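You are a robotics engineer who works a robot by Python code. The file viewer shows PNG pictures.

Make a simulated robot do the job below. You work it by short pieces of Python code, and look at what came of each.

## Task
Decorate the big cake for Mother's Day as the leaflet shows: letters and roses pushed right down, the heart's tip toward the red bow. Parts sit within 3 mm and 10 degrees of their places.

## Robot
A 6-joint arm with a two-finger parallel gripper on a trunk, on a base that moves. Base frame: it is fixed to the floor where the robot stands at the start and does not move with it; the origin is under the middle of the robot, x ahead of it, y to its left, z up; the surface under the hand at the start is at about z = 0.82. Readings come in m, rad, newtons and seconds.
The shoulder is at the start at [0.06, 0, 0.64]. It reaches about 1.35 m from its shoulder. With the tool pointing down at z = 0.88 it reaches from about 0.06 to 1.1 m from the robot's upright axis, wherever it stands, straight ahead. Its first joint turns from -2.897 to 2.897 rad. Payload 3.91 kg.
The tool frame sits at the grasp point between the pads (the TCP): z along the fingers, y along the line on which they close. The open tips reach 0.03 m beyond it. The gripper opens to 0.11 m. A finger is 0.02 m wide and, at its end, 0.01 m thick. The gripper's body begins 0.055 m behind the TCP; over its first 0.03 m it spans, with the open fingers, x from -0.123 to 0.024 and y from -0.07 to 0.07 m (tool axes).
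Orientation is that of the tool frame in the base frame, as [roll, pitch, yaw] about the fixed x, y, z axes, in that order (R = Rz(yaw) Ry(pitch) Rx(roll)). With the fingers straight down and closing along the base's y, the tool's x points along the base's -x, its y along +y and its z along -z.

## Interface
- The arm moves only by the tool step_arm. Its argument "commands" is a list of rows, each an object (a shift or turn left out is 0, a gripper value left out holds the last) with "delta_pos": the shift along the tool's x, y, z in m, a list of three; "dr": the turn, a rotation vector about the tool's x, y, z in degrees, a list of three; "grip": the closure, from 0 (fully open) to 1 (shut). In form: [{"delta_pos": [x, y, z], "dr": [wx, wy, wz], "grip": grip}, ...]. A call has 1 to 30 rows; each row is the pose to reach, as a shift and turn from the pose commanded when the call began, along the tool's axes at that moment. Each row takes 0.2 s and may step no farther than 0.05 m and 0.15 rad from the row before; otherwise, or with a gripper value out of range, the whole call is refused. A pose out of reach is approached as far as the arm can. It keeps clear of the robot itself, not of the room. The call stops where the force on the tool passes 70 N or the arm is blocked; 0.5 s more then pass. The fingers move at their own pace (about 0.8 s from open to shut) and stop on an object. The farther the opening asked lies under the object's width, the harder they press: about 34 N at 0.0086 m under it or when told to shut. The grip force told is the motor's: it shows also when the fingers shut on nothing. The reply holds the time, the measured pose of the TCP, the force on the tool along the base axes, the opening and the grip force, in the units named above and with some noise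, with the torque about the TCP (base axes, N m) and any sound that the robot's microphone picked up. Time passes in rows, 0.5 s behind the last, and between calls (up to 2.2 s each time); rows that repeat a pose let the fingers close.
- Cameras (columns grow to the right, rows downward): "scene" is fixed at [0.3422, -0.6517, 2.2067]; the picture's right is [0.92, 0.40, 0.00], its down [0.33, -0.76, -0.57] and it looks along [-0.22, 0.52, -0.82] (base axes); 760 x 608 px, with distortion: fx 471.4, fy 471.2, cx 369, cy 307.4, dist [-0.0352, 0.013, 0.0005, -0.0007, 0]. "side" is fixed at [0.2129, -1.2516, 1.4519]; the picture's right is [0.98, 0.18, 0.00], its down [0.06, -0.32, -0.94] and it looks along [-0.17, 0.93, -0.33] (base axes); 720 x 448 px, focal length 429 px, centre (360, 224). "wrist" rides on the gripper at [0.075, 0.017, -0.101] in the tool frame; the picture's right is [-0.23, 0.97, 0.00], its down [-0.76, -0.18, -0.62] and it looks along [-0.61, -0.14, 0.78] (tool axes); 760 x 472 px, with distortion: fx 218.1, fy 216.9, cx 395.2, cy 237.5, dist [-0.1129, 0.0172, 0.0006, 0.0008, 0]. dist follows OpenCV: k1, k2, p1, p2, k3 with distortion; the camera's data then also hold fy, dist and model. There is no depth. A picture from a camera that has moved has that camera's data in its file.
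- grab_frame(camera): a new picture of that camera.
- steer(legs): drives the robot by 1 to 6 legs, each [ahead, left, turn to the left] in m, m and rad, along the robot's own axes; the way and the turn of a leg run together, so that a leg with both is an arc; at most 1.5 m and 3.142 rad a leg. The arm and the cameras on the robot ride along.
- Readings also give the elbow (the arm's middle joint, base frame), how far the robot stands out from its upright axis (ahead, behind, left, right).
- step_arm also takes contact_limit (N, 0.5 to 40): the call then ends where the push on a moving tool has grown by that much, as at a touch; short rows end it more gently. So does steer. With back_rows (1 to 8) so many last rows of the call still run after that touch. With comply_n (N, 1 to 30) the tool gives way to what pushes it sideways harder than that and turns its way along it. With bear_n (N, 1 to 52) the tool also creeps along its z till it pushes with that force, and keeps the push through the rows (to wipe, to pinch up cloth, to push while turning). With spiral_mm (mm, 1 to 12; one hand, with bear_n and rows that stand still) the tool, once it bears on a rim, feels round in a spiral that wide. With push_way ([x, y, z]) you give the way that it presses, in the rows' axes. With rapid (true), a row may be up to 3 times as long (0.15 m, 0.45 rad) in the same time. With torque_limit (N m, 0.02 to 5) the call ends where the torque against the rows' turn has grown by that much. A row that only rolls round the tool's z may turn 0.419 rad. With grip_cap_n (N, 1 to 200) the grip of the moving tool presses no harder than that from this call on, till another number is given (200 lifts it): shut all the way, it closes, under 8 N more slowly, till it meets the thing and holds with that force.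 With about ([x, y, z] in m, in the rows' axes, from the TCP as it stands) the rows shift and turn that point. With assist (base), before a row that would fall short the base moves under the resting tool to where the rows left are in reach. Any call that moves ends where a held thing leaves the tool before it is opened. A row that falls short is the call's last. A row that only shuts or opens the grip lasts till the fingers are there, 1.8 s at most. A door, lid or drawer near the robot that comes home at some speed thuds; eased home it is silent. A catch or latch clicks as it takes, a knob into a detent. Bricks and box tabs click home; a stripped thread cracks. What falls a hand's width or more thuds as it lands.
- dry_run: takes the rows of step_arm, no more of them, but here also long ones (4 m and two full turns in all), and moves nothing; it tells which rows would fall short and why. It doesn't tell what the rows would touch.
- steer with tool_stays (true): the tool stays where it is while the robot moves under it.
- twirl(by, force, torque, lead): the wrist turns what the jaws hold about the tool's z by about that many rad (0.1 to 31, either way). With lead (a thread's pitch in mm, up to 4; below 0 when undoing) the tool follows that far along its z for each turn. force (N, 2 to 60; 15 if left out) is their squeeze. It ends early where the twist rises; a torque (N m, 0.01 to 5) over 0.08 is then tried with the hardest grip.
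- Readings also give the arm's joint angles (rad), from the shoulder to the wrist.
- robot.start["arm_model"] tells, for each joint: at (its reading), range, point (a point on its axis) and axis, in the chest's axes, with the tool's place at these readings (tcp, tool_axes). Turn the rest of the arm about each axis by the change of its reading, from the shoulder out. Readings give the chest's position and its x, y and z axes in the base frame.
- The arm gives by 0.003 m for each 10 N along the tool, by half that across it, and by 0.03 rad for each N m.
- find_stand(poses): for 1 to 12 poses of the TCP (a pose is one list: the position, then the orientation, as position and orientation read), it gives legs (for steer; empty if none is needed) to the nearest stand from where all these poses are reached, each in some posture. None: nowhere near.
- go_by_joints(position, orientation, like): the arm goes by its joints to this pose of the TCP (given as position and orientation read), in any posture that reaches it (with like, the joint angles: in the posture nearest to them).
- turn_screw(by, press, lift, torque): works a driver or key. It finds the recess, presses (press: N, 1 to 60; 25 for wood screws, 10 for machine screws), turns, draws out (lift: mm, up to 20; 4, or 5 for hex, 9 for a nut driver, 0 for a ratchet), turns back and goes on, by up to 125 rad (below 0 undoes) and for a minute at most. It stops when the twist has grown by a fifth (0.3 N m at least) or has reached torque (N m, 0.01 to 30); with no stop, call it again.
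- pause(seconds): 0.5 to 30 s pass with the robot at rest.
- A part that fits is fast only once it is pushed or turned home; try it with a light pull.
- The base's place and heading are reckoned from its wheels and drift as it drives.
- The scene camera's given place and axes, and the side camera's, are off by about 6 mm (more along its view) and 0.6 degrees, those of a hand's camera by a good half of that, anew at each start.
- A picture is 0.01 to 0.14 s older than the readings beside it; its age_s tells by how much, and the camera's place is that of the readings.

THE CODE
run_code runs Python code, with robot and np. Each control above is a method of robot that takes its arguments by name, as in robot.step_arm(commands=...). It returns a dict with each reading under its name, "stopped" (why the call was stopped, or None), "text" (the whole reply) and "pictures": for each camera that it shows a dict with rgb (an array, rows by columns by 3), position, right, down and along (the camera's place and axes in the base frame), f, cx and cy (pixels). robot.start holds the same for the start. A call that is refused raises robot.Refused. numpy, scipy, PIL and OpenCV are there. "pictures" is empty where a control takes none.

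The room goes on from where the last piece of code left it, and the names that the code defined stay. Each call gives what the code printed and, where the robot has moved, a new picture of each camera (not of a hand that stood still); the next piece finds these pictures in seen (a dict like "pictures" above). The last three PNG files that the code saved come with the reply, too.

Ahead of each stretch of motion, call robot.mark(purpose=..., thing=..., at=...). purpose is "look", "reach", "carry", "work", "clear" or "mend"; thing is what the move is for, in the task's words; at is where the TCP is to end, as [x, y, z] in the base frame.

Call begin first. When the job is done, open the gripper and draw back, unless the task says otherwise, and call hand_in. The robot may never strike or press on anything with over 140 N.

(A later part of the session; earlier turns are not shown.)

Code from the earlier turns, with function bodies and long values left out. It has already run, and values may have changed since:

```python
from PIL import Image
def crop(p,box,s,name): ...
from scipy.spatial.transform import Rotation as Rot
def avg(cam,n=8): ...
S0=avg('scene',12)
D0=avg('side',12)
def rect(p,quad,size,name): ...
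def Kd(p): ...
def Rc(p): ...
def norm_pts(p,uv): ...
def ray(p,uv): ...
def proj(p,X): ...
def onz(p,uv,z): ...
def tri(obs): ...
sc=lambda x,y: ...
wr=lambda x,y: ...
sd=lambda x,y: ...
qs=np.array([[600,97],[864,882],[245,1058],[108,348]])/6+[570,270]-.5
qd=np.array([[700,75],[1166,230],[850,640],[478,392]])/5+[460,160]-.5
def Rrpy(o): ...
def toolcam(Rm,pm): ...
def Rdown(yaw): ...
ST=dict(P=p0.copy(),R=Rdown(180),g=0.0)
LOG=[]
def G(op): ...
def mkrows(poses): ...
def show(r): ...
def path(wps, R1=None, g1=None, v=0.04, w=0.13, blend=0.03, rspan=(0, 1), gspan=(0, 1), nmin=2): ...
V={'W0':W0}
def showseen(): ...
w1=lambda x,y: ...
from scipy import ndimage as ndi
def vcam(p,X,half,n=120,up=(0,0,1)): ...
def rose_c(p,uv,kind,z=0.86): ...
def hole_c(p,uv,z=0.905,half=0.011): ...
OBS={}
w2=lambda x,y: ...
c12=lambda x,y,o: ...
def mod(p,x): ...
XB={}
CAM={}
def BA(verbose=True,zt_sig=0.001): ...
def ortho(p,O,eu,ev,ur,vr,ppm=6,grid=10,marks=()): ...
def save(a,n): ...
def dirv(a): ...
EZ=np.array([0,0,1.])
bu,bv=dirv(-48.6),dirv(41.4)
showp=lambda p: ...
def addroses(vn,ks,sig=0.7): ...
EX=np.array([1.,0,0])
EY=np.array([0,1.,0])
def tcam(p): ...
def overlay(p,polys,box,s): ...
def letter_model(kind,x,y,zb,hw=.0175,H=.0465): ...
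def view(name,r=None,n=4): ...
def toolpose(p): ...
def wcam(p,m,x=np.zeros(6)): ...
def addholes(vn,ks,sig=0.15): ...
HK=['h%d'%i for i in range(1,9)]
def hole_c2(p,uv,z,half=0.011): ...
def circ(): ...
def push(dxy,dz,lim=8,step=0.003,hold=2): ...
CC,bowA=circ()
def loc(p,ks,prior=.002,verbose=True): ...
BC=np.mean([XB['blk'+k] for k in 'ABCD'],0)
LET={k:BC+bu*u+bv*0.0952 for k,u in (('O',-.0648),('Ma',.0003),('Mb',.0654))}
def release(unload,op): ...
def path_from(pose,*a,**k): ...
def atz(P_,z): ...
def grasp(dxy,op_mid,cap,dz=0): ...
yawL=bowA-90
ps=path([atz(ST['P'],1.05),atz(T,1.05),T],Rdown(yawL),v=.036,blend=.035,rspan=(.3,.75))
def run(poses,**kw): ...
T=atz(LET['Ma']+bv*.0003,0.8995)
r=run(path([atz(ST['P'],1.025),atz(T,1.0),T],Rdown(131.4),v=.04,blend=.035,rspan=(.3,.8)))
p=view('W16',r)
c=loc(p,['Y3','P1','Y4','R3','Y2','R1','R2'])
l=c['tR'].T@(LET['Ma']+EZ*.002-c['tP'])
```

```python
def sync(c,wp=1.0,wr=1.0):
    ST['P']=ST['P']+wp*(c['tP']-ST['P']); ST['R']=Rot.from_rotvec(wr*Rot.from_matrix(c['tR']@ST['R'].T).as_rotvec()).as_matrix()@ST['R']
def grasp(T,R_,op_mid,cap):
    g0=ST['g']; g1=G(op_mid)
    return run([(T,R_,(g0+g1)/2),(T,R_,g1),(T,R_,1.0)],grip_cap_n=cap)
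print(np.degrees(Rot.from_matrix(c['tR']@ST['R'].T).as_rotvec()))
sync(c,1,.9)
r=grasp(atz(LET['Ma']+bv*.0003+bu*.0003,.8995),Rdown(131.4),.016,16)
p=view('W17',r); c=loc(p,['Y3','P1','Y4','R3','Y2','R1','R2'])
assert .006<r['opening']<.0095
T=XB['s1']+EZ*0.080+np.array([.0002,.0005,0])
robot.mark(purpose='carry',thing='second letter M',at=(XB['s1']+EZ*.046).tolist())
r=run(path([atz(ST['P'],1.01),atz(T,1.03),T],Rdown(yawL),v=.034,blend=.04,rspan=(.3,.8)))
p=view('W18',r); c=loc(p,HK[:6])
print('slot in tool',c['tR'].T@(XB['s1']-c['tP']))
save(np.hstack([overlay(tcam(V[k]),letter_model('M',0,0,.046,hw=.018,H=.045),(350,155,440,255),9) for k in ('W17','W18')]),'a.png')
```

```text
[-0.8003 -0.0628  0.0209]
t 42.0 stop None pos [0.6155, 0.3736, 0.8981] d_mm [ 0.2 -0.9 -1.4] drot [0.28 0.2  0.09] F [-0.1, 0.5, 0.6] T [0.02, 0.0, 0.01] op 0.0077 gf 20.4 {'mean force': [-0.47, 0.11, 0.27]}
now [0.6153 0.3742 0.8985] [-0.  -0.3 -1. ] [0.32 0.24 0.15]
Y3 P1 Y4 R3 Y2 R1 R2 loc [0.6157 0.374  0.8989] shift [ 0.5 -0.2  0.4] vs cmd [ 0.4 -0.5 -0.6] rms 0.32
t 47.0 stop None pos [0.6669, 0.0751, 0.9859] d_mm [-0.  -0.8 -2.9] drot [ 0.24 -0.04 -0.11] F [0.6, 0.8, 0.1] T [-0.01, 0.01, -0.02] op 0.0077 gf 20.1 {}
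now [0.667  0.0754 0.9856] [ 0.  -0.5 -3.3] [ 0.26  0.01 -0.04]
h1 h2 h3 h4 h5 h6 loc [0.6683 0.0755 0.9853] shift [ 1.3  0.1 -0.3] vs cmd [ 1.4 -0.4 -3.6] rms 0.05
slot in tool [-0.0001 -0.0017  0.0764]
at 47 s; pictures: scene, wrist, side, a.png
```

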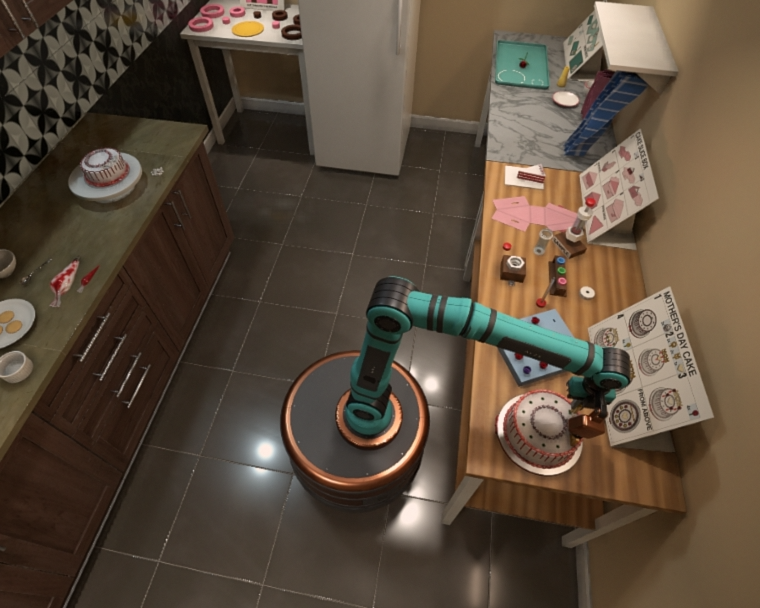

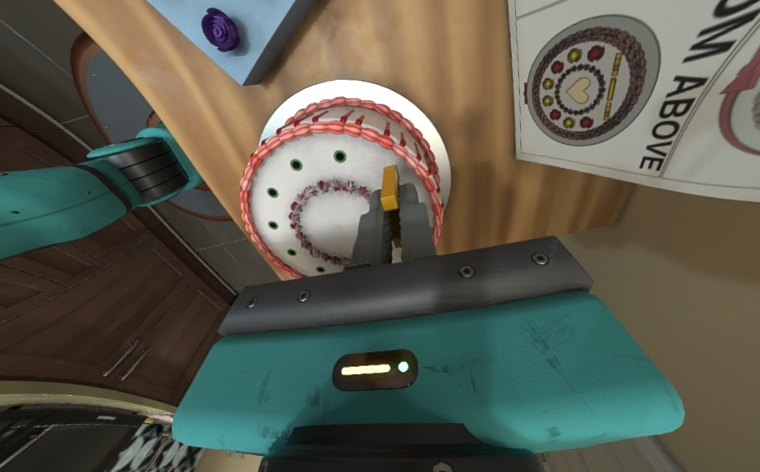

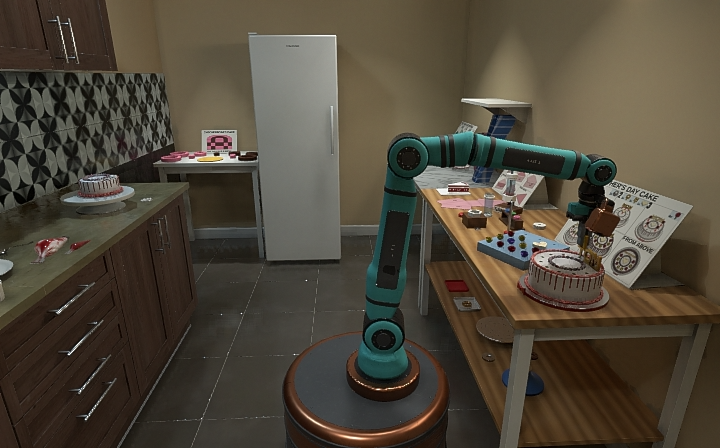

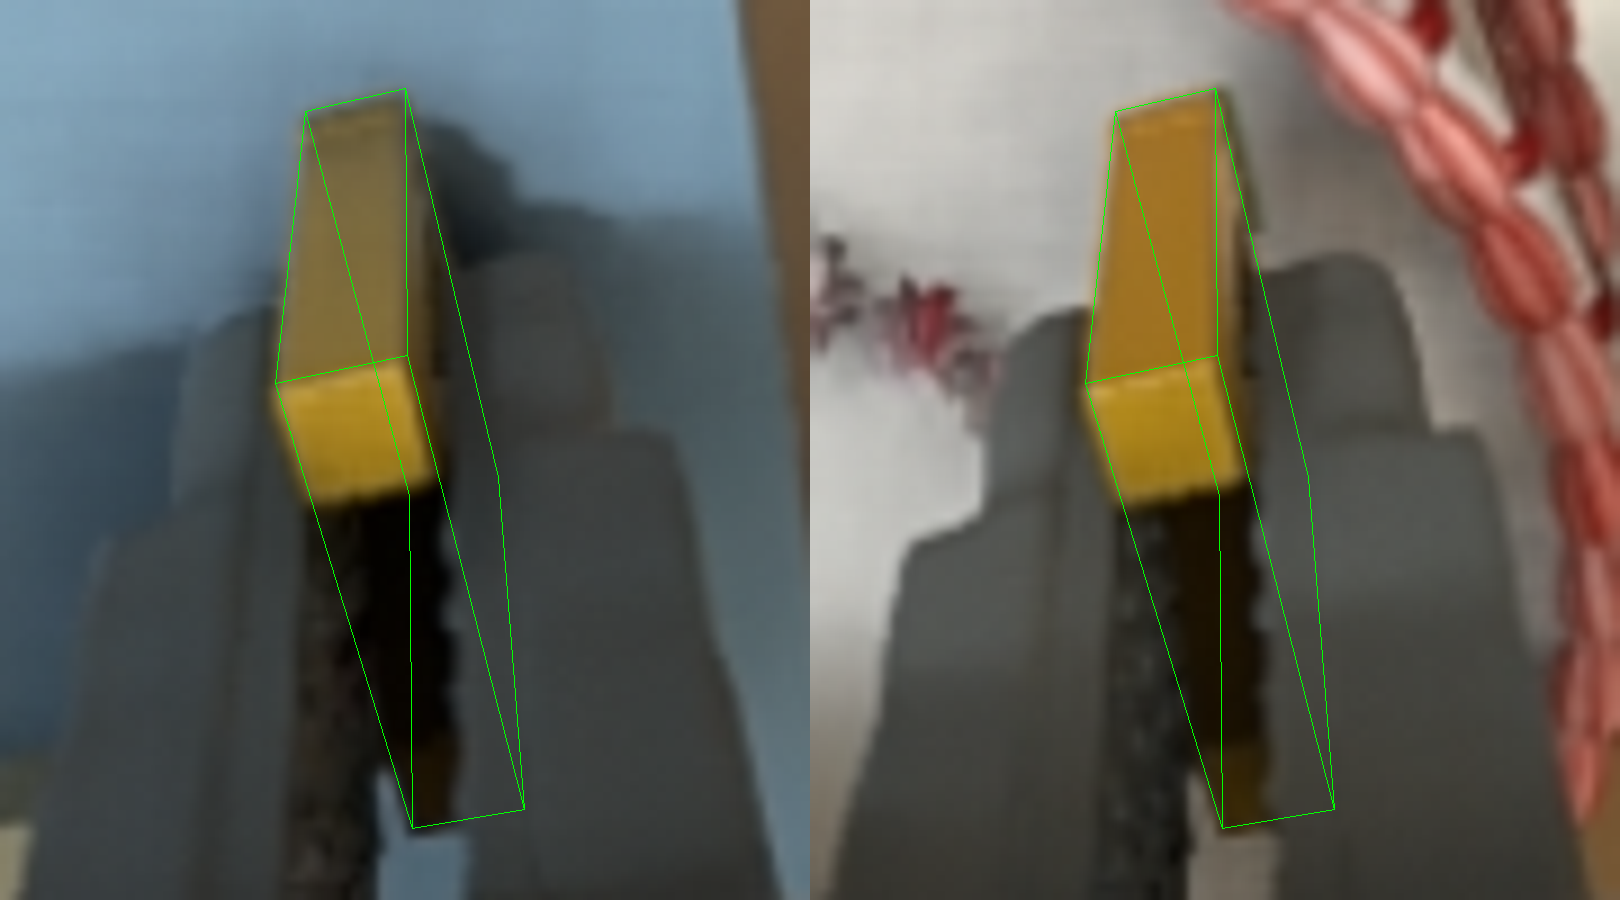

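```python
def push(dxy,seat,over=.004,lim=14,step=0.004,first=.001):
    P0=ST['P'].copy(); d=ST['R']@np.array([dxy[0],dxy[1],0])
    n=max(1,int(np.ceil((seat-.003-first-.0025)/step)))
    zs=[first]+list(np.linspace(first+.0025,seat-.003,n+1))+list(np.linspace(seat-.003,seat+over,5)[1:])
    poses=[(P0+d-EZ*z,ST['R'],ST['g']) for z in zs]
    return run(poses+[poses[-1]]*2,contact_limit=lim)
robot.mark(purpose='work',thing='second letter M',at=(XB['s1']+EZ*.045).tolist())
r=push((.0001,-.0013),0.0764-.0452)
p=view('W19',r); c=loc(p,HK[:5])
l=c['tR'].T@(XB['s1']-c['tP']); print('slot in tool',l)
save(overlay(tcam(p),letter_model('M',*l,hw=.018,H=.045),(350,155,440,255),9),'a.png')
```

```text
t 50.4 stop None pos [0.6644, 0.075, 0.9542] d_mm [-1.2 -0.7  0.6] drot [ 0.22  0.08 -0.11] F [-0.4, 0.5, 0.8] T [0.02, 0.0, 0.0] op 0.0077 gf 20.6 {'mean force': [-0.51, 0.42, 4.6]}
now [0.6654 0.0748 0.9535] [-0.3 -0.9 -0.2] [ 0.26  0.06 -0.04]
h1 h2 h3 h4 h5 loc [0.6667 0.0748 0.9541] shift [ 1.3 -0.   0.6] vs cmd [ 1.  -0.9  0.5] rms 0.05
slot in tool [0.0004 0.0002 0.0453]
at 51 s; pictures: scene, wrist, side, a.png
```

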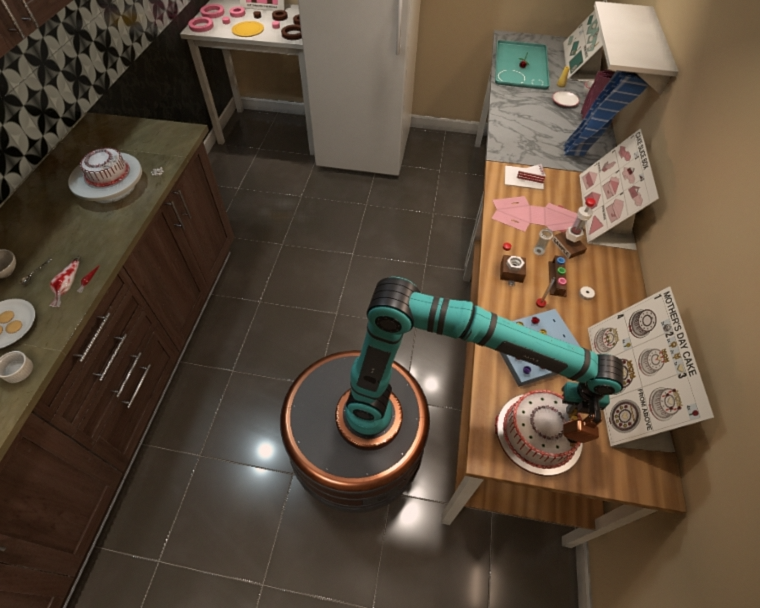

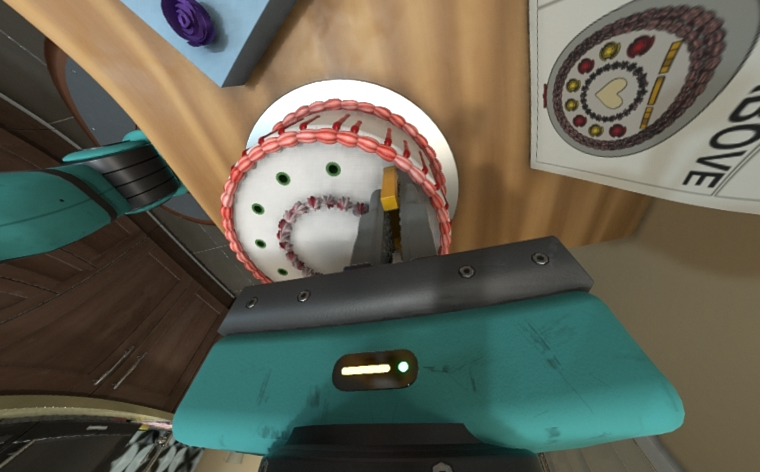

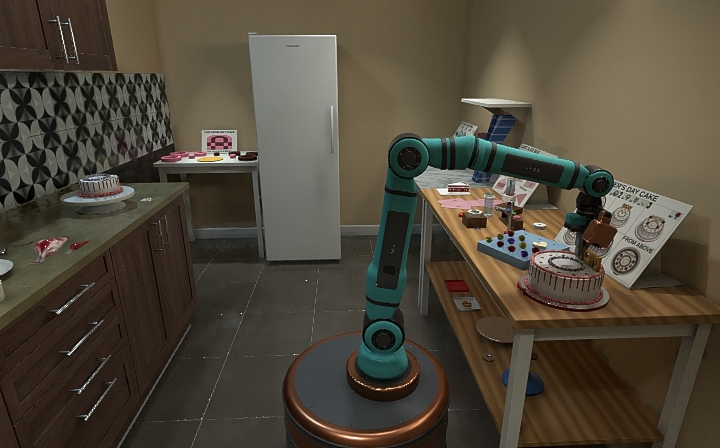

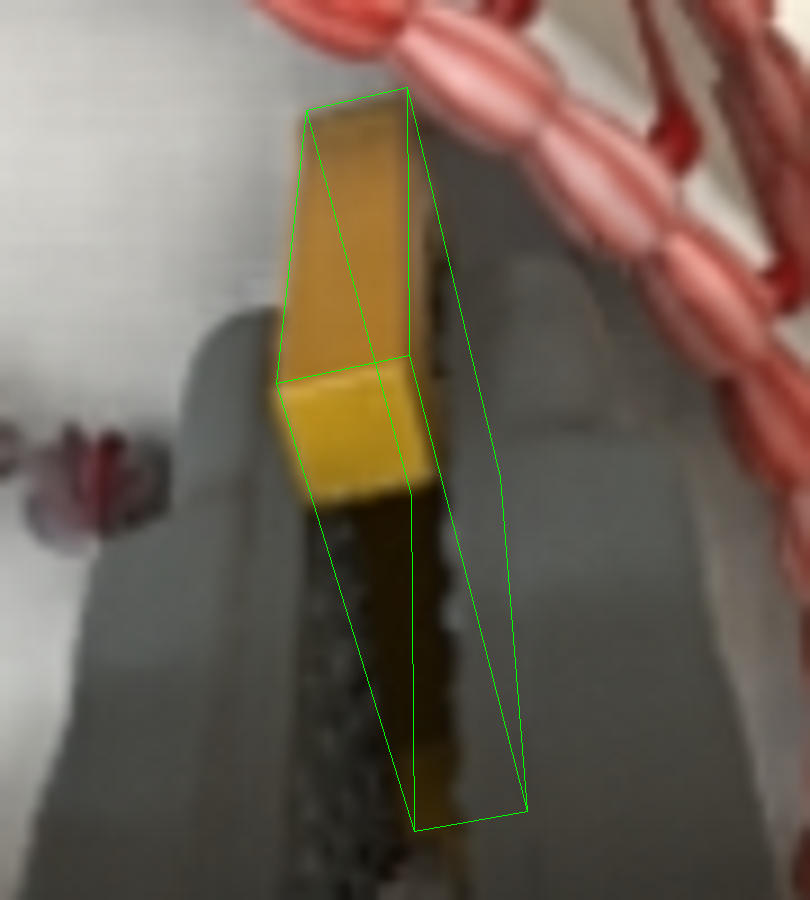

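```python
c12_=loc(V['W12'],['Y3','P1','Y4','R4','R2']); c13=loc(V['W13'],['Y3','P1','Y4','R4','R2']); c17=loc(V['W17'],['Y3','P1','Y4','R3','Y2','R1','R2'])
H0=BC+bu*.054+bv*.025
def heart_mask(c,O_,z,ppm=5,th=None):
    a,U,Vv=ortho(c,atz(O_,z),EX,EY,(-40,40),(-40,40),ppm,0); f=a.astype(float)
    s=f[...,0]-0.5*f[...,2]; rr=np.hypot(U,Vv); t=(np.percentile(s[rr<14],60)+np.median(s[rr>34]))/2
    m=ndi.binary_fill_holes(ndi.binary_closing(s>t,iterations=2)); l,_=ndi.label(m); m=l==l[m.shape[0]//2,m.shape[1]//2]
    return m,U,Vv,a
o=[]
for cc in (c12_,c13,CAM['W1'],CAM['W0'],CAM['S']):
    m,U,Vv,a=heart_mask(cc,H0,.861); X=atz(H0,.861)+np.array([U[m].mean(),Vv[m].mean(),0])/1000; o.append((cc,proj(cc,X)[0])); print(X,m.sum()/25)
HC,e=tri(o); print(HC,e)
def heart_fit(c,O_,z,a0):
    m,U,Vv,a=heart_mask(c,O_,z); cx,cy=U[m].mean(),Vv[m].mean(); Pp=np.c_[U[m]-cx,Vv[m]-cy]; best=[]
    for an in np.arange(a0-25,a0+25,.25):
        d=dirv(an)[:2]; Q=2*np.outer(Pp@d,d)-Pp+[cx,cy]; best.append((ndi.map_coordinates(m.astype(float),[(40-Q[:,1])*5-.5,(Q[:,0]+40)*5-.5],order=1).mean(),an))
    sc_,an=max(best); d=dirv(an)[:2]; n=dirv(an+90)[:2]; w=Pp@n; t=Pp@d
    print('tip dir',an,round(sc_,3),'along',t.min().round(1),t.max().round(1),'across',w.min().round(1),w.max().round(1),'widest at',t[w>w.max()-.6].mean().round(1),t[w<w.min()+.6].mean().round(1))
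    return atz(O_,z)+np.array([cx,cy,0])/1000,an
for cc in (c12_,c13,CAM['W1'],CAM['W0'],CAM['S']): print(heart_fit(cc,HC,HC[2],-60))
hc,ha=heart_fit(c13,HC,HC[2],-60)
save(np.hstack([ortho(cc,hc,dirv(ha+90),dirv(ha+180),(-45,45),(-45,45),7) for cc in (c13,c17)]),'a.png')
# leaflet top view
lf=[tri([(CAM['S'],a),(CAM['D'],b)])[0] for a,b in zip(qs[:3],qd[:3])]; print(lf)
eu=lf[1]-lf[0]; eu/=np.linalg.norm(eu); ev=lf[1]-lf[2]; ev-=eu*(ev@eu); ev/=np.linalg.norm(ev)
LO=lf[2]-eu*.075+ev*.065
c18=loc(V['W18'],HK[:6]); c19=loc(V['W19'],HK[:5])
save(np.hstack([ortho(cc,LO,eu,ev,(-65,65),(-65,65),7) for cc in (c18,c19)]),'b.png')
```

```text
Y3 P1 Y4 R4 R2 loc [0.6567 0.3263 0.9004] shift [-0.3  0.6  0.1] vs cmd [-1.2  0.7  0.9] rms 0.36
Y3 P1 Y4 R4 R2 loc [0.6589 0.3253 0.9011] shift [0.3 0.3 0.2] vs cmd [-0.5  0.1  1.6] rms 0.37
Y3 P1 Y4 R3 Y2 R1 R2 loc [0.6157 0.374  0.8989] shift [ 0.5 -0.2  0.4] vs cmd [ 0.4 -0.5 -0.6] rms 0.32
[0.6011 0.2908 0.861 ] 1673.64
[0.6011 0.2908 0.861 ] 1679.44
[0.6026 0.2919 0.861 ] 1640.52
[0.6028 0.2922 0.861 ] 1639.8
[0.6024 0.2949 0.861 ] 1630.52
[0.6016 0.2929 0.8638] [array([ 0.1, -0.1]), array([ 0.2, -0.2]), array([-0.1,  0.2]), array([0. , 0.1]), array([-0.1, -0. ])]
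tip dir -68.5 0.994 along -19.8 27.3 across -26.5 26.4 widest at -6.5 -6.3
(array([0.6015, 0.2928, 0.8638]), np.float64(-68.5))
tip dir -68.5 0.994 along -20.0 27.4 across -26.4 26.4 widest at -6.7 -6.6
(array([0.6015, 0.2927, 0.8638]), np.float64(-68.5))
tip dir -68.5 0.991 along -20.2 27.2 across -26.1 26.2 widest at -6.1 -6.9
(array([0.6015, 0.2933, 0.8638]), np.float64(-68.5))
tip dir -67.75 0.986 along -20.2 27.2 across -26.2 26.2 widest at -5.8 -7.7
(array([0.6014, 0.2929, 0.8638]), np.float64(-67.75))
tip dir -68.25 0.987 along -20.1 27.1 across -26.2 26.4 widest at -7.0 -6.5
(array([0.6019, 0.293 , 0.8638]), np.float64(-68.25))
tip dir -68.5 0.994 along -20.0 27.4 across -26.4 26.4 widest at -6.7 -6.6
[array([0.8358, 0.5093, 1.0813]), array([0.9653, 0.1113, 1.0796]), array([0.8217, 0.0624, 0.8217])]
h1 h2 h3 h4 h5 h6 loc [0.6683 0.0755 0.9853] shift [ 1.3  0.1 -0.3] vs cmd [ 1.4 -0.4 -3.6] rms 0.05
h1 h2 h3 h4 h5 loc [0.6667 0.0748 0.9541] shift [ 1.3 -0.   0.6] vs cmd [ 1.  -0.9  0.5] rms 0.05
at 51 s; pictures: a.png, b.png
```

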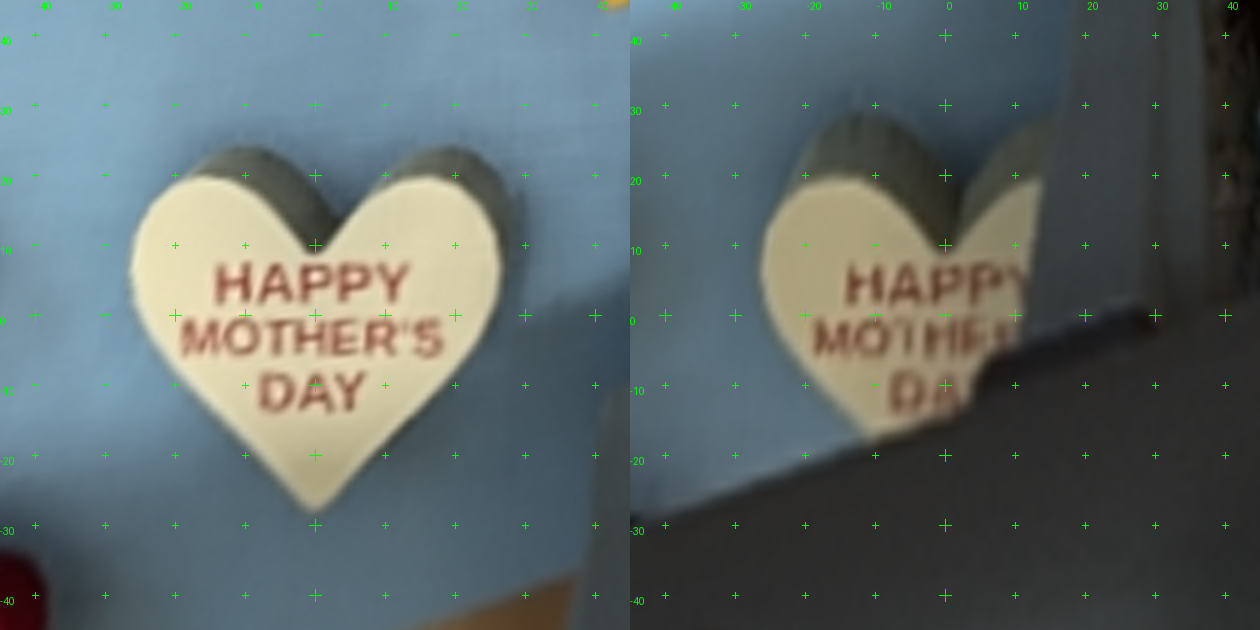

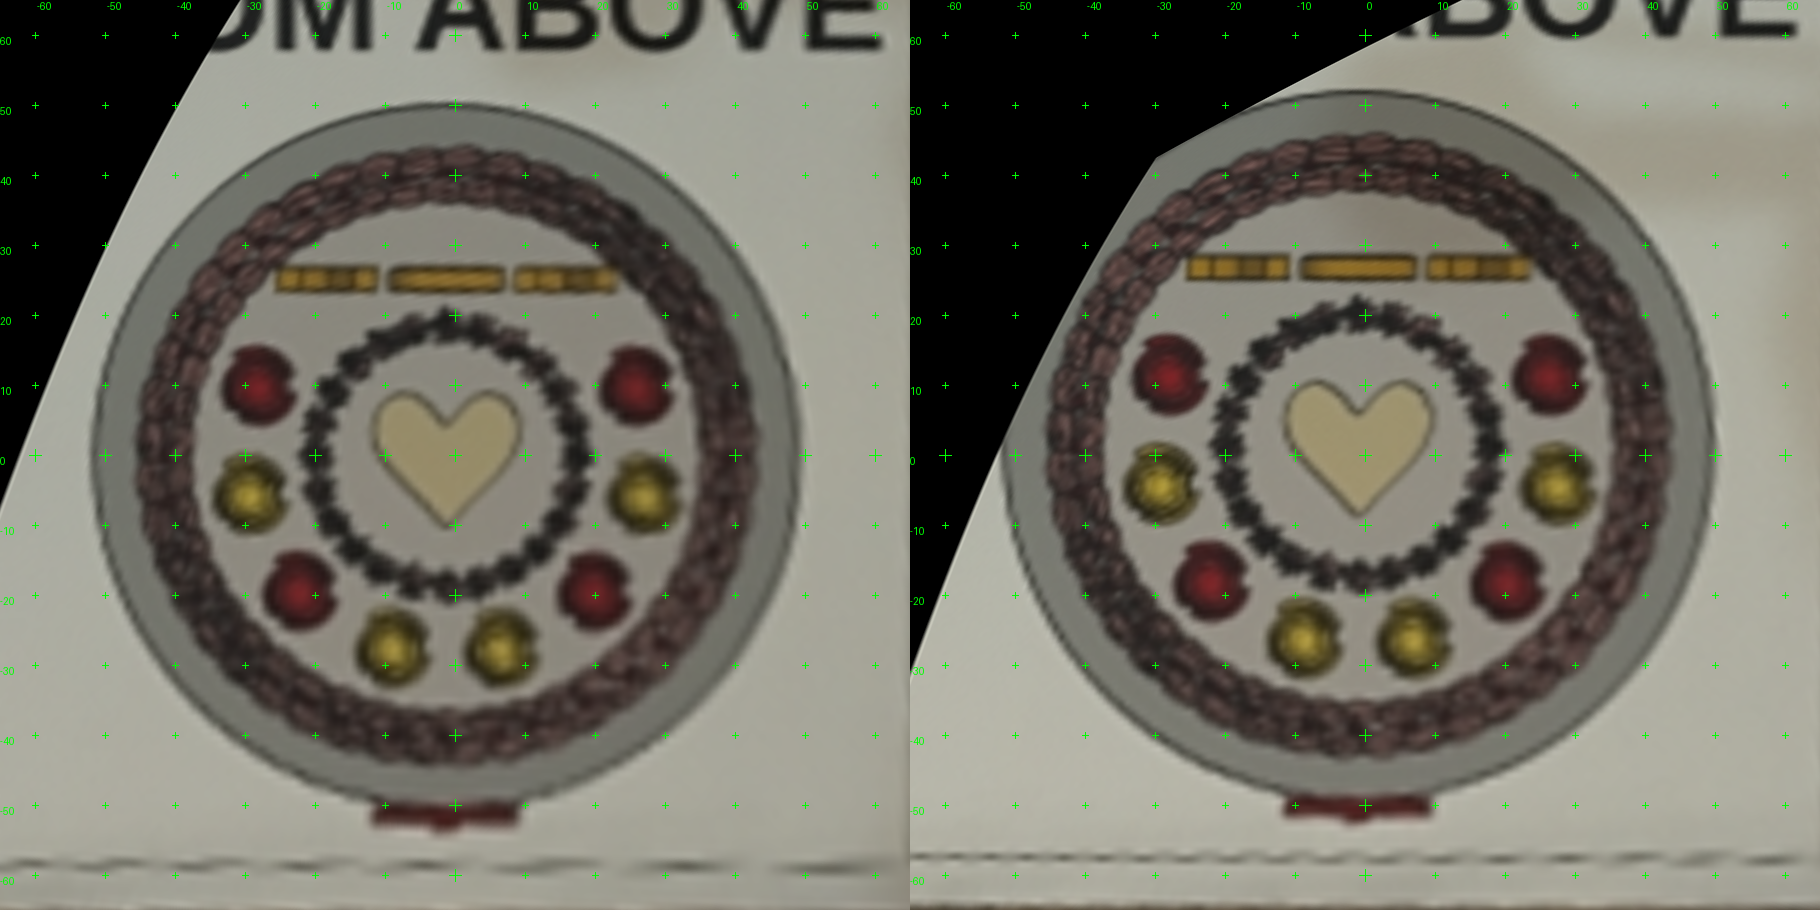

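```python
def skew(v): return np.array([[0,-v[2],v[1]],[v[2],0,-v[0]],[-v[1],v[0],0]])
KF=dict(C=np.diag(np.r_[[.001,.001,.003],[np.radians(.1)]*3]**2),P=ST['P'].copy())
def kf(c,sp=.0009,sr=.14):
    F_=np.eye(6); F_[:3,3:]=-skew(ST['P']-KF['P']); C=F_@KF['C']@F_.T+np.diag(np.r_[[.0003]*3,[np.radians(.02)]*3]**2)
    y=np.r_[c['tP']-ST['P'],Rot.from_matrix(c['tR']@ST['R'].T).as_rotvec()]
    K=C@np.linalg.inv(C+np.diag(np.r_[[sp]*3,[np.radians(sr)]*3]**2)); e=K@y
    ST['P']=ST['P']+e[:3]; ST['R']=Rot.from_rotvec(e[3:]).as_matrix()@ST['R']; KF.update(C=(np.eye(6)-K)@C,P=ST['P'].copy())
    print('kf innov',np.round(y[:3]*1000,1),np.round(np.degrees(y[3:]),2),'applied',np.round(e[:3]*1000,1),np.round(np.degrees(e[3:]),2))
def kf_touch(stopped): KF['C']=KF['C']+np.diag(np.r_[[.0008,.0008,.002],[np.radians(.4 if stopped else .08)]*3]**2)
ST['R']=Rot.from_rotvec(np.radians([.27,.08,0])).as_matrix()@ST['R']; ST['P']=ST['P']+[.0009,-.0006,0]
HG=atz(hc+dirv(ha+180)*.0040,.8868); RH=Rdown(ha+180)
HP=atz(CC+dirv(bowA+180)*(.0033+.0040),.9088+.033); RHP=Rdown(bowA-180)
d=robot.dry_run(commands=mkrows([(atz(HG,1.0),RH,.4),(HG,RH,.4),(atz(HG,1.0),RH,.4),(atz(HP,1.0),RHP,.4),(HP,RHP,.4)])); print(d['text'])
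robot.mark(purpose='clear',thing='second letter M',at=atz(ST['P'],1.0).tolist())
ps=release(.0008,.028); ps+=path_from(ps[-1],[atz(ST['P'],0.998)],v=.025)
r=run(ps); p=view('W20',r); c=loc(p,HK[:6]); kf(c)
robot.mark(purpose='reach',thing='heart',at=HG.tolist())
r=run(path([atz(ST['P'],1.012),atz(HG,0.975),HG+EZ*.022],RH,G(.07),v=.04,blend=.04,rspan=(.1,.8),gspan=(.2,.8)))
p=view('W21',r); c=loc(p,['Y3','P1','R3','Y2','R1','R2']); kf(c)
print(heart_fit(c,HC,HC[2],-60))
save(ortho(c,hc,dirv(ha+90),dirv(ha+180),(-60,60),(-45,45),7),'a.png')
crop(V['W20'],(230,90,470,280),5,'b.png')
```

```text
every row is in reach
t 52.3 stop None pos [0.6667, 0.0749, 0.9957] d_mm [ 0.2 -0.2 -2.3] drot [-0.17 -0.02 -0.11] F [0.2, 0.9, -0.1] T [-0.03, 0.01, -0.03] op 0.0275 gf 0.1 {}
now [0.6671 0.0758 0.996 ] [ 0.5  0.7 -2. ] [-0.1  -0.02 -0.09]
h1 h2 h3 h4 h5 h6 loc [0.6675 0.0767 0.9962] shift [0.5 0.9 0.2] vs cmd [ 1.   1.6 -1.8] rms 0.02
kf innov [ 1.   1.6 -1.8] [-0.11 -0.03 -0.09] applied [ 0.6  0.9 -1.6] [-0.04 -0.01 -0.03]
t 55.6 stop None pos [0.5997, 0.295, 0.9061] d_mm [-0.4 -1.4 -2.7] drot [-0.38  0.19  0.23] F [0.5, -0.4, 0.2] T [-0.02, -0.01, -0.01] op 0.0699 gf 0.0 {}
now [0.5999 0.2956 0.9066] [-0.2 -0.9 -2.2] [-0.31  0.07  0.22]
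Y3 P1 Y2 R1 R2 loc [0.6001 0.2961 0.9068] shift [0.3 0.6 0.2] vs cmd [ 0.1 -0.3 -2. ] rms 0.36
kf innov [ 0.1 -0.3 -2. ] [-0.32  0.08  0.18] applied [-0.1 -0.2 -1.2] [-0.1   0.01  0.04]
tip dir -62.5 0.848 along -64.9 42.7 across -47.2 60.5 widest at -27.8 5.6
(array([0.6008, 0.28  , 0.8638]), np.float64(-62.5))
at 56 s; pictures: scene, wrist, side, a.png, b.png
```

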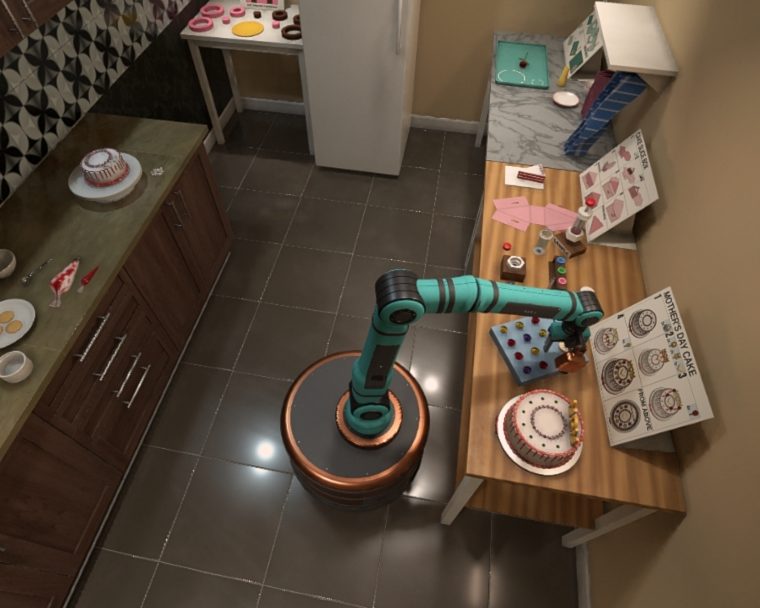

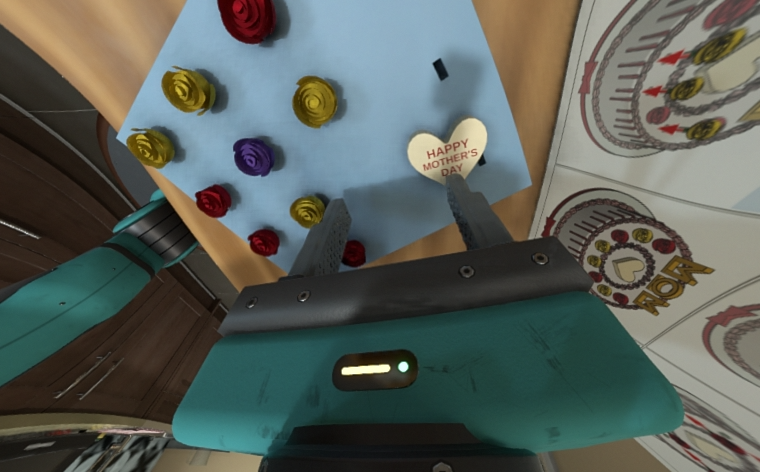

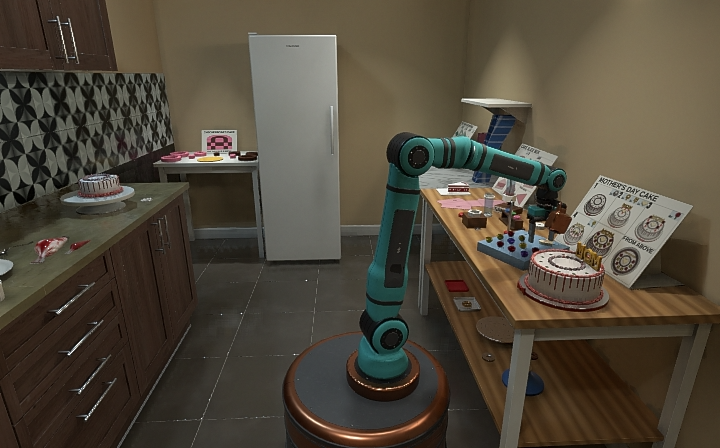

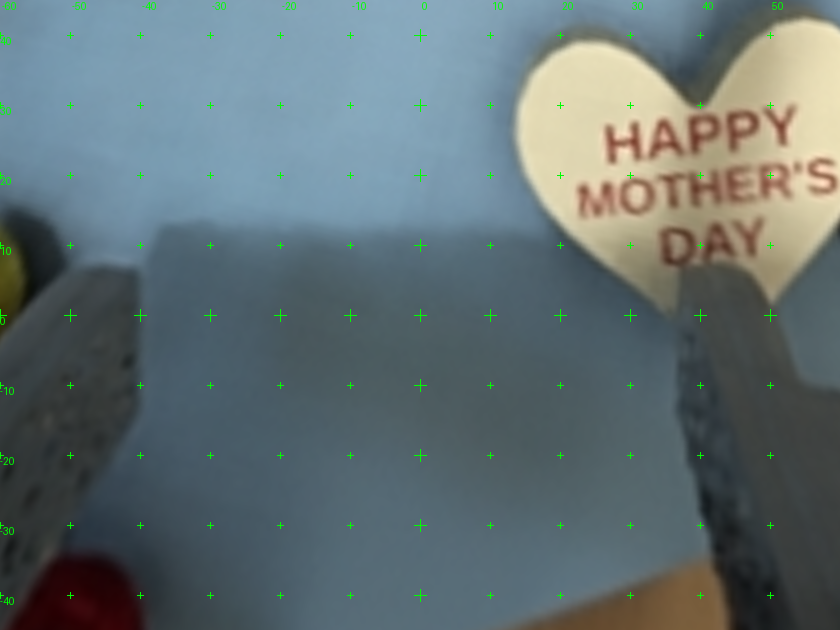

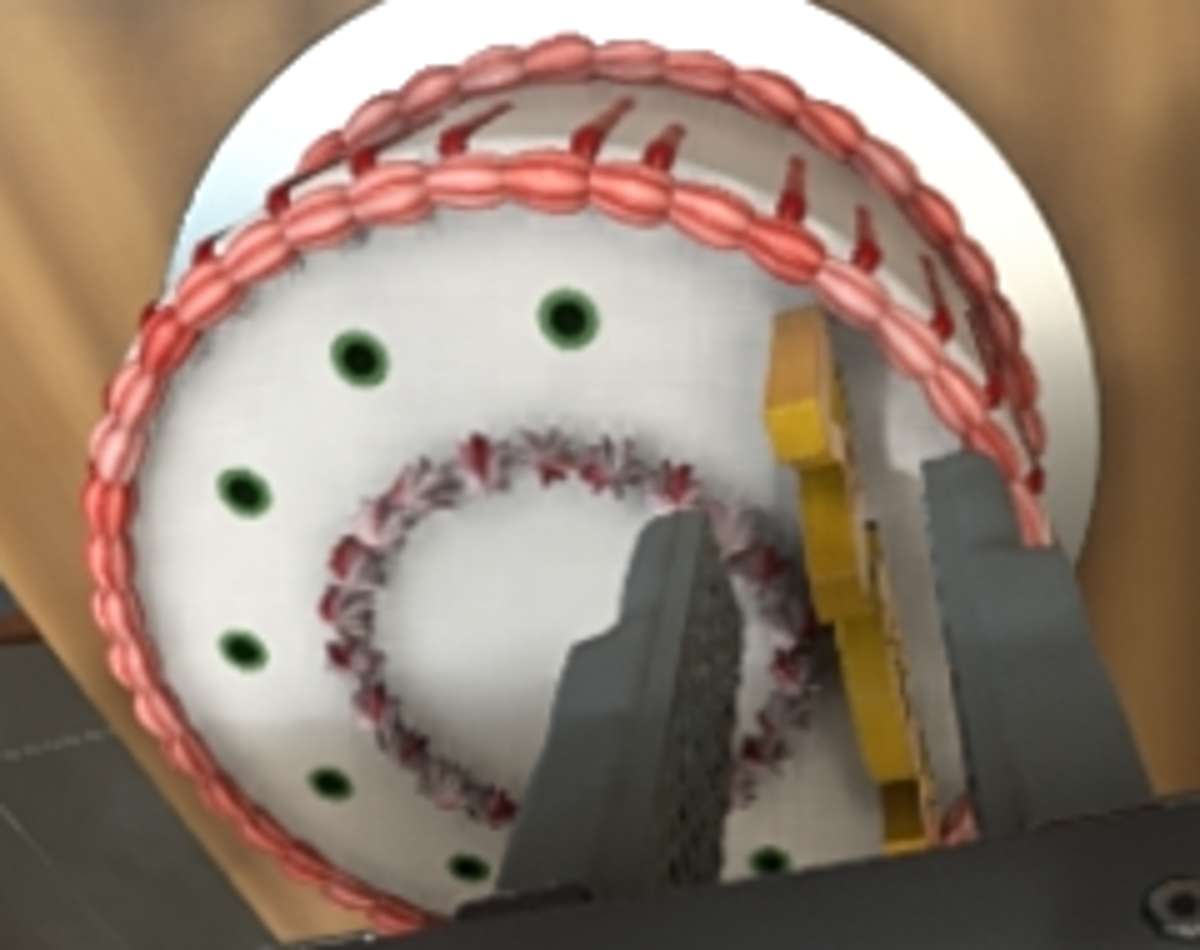

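```python
S1=avg('scene',8); D1=avg('side',8); pn=avg('wrist',4)
print(np.abs(pn['rgb'].astype(float)-V['W21']['rgb']).mean())
# template from the earlier close view
def heart_track(c,X,an,z,keep=None):
    tpl,U,Vv=ortho(c13,hc0,dirv(ha0+90),dirv(ha0+180),(-32,32),(-32,26),4,0)
    def msk(a):
        f=a.astype(float); s=f[...,0]-0.5*f[...,2]; hi=np.percentile(s[(np.hypot(np.abs(U)-16,Vv-12)<5)],50); lo=np.median(s[(np.abs(U)<3)&(Vv>17)]); return np.clip(((s-lo)/(hi-lo)-.25)*2,0,1)
    mt=ndi.gaussian_filter(msk(tpl),2); w=keep(U,Vv)
    def f(x):
        a,_,_=ortho(c,atz(X+[x[0]/1000,x[1]/1000,0],z),dirv(an+x[2]+90),dirv(an+x[2]+180),(-32,32),(-32,26),4,0); return (ndi.gaussian_filter(msk(a),2)-mt)[w]
    x=np.zeros(3)
    for it in range(15):
        f0=f(x); J=np.array([(f(x+d)-f(x-d))/.6 for d in np.eye(3)*.3]).T; x=x-np.linalg.lstsq(J,f0,rcond=None)[0]
    print('track',x,np.sqrt(np.mean(f(x)**2))); return atz(X+[x[0]/1000,x[1]/1000,0],z),an+x[2]
hc0,ha0=hc.copy(),ha
hc,ha=heart_track(c,hc0+dirv(ha0+90)*.0412+dirv(ha0+180)*.021,ha0+6,hc0[2],lambda U,Vv:(Vv>-10)); print(hc,ha,np.linalg.norm(hc-hc0))
save(ortho(c,hc,dirv(ha+90),dirv(ha+180),(-60,60),(-45,45),7),'a.png')
def cr(p,b,s): return np.array(Image.fromarray(p['rgb']).crop(b).resize(((b[2]-b[0])*s,(b[3]-b[1])*s),Image.BICUBIC))
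save(np.hstack([cr(q,(475,285,610,485),6) for q in (S0,S1)]),'b.png')
save(np.vstack([cr(q,(470,210,620,310),7) for q in (D0,D1)]),'c.png')
sc1=dict(CAM['S']); sc1['rgb']=S1['rgb']
for k in HK: print(k,np.round((onz(sc1,hole_c(sc1,OBS['S',k][0]),XB[k][2])[0]-onz(sc1,OBS['S',k][0],XB[k][2])[0])*1000,1),end=' ')
```

```text
3.8699449895926255
track [-0.4226 -0.1594 -0.3383] 0.06621860763195143
[0.6317 0.3272 0.8638] -62.838296762116094 0.045844413696319586
h1 [-0.4  0.1  0. ] h2 [-0.4 -0.   0. ] h3 [-0.6 -0.   0. ] h4 [-0.6 -0.1  0. ] h5 [-0.5 -0.2  0. ] h6 [-0.5  0.   0. ] h7 [-0.4  0.1  0. ] h8 [-0.3  0.2  0. ]
at 56 s; pictures: a.png, b.png, c.png
```

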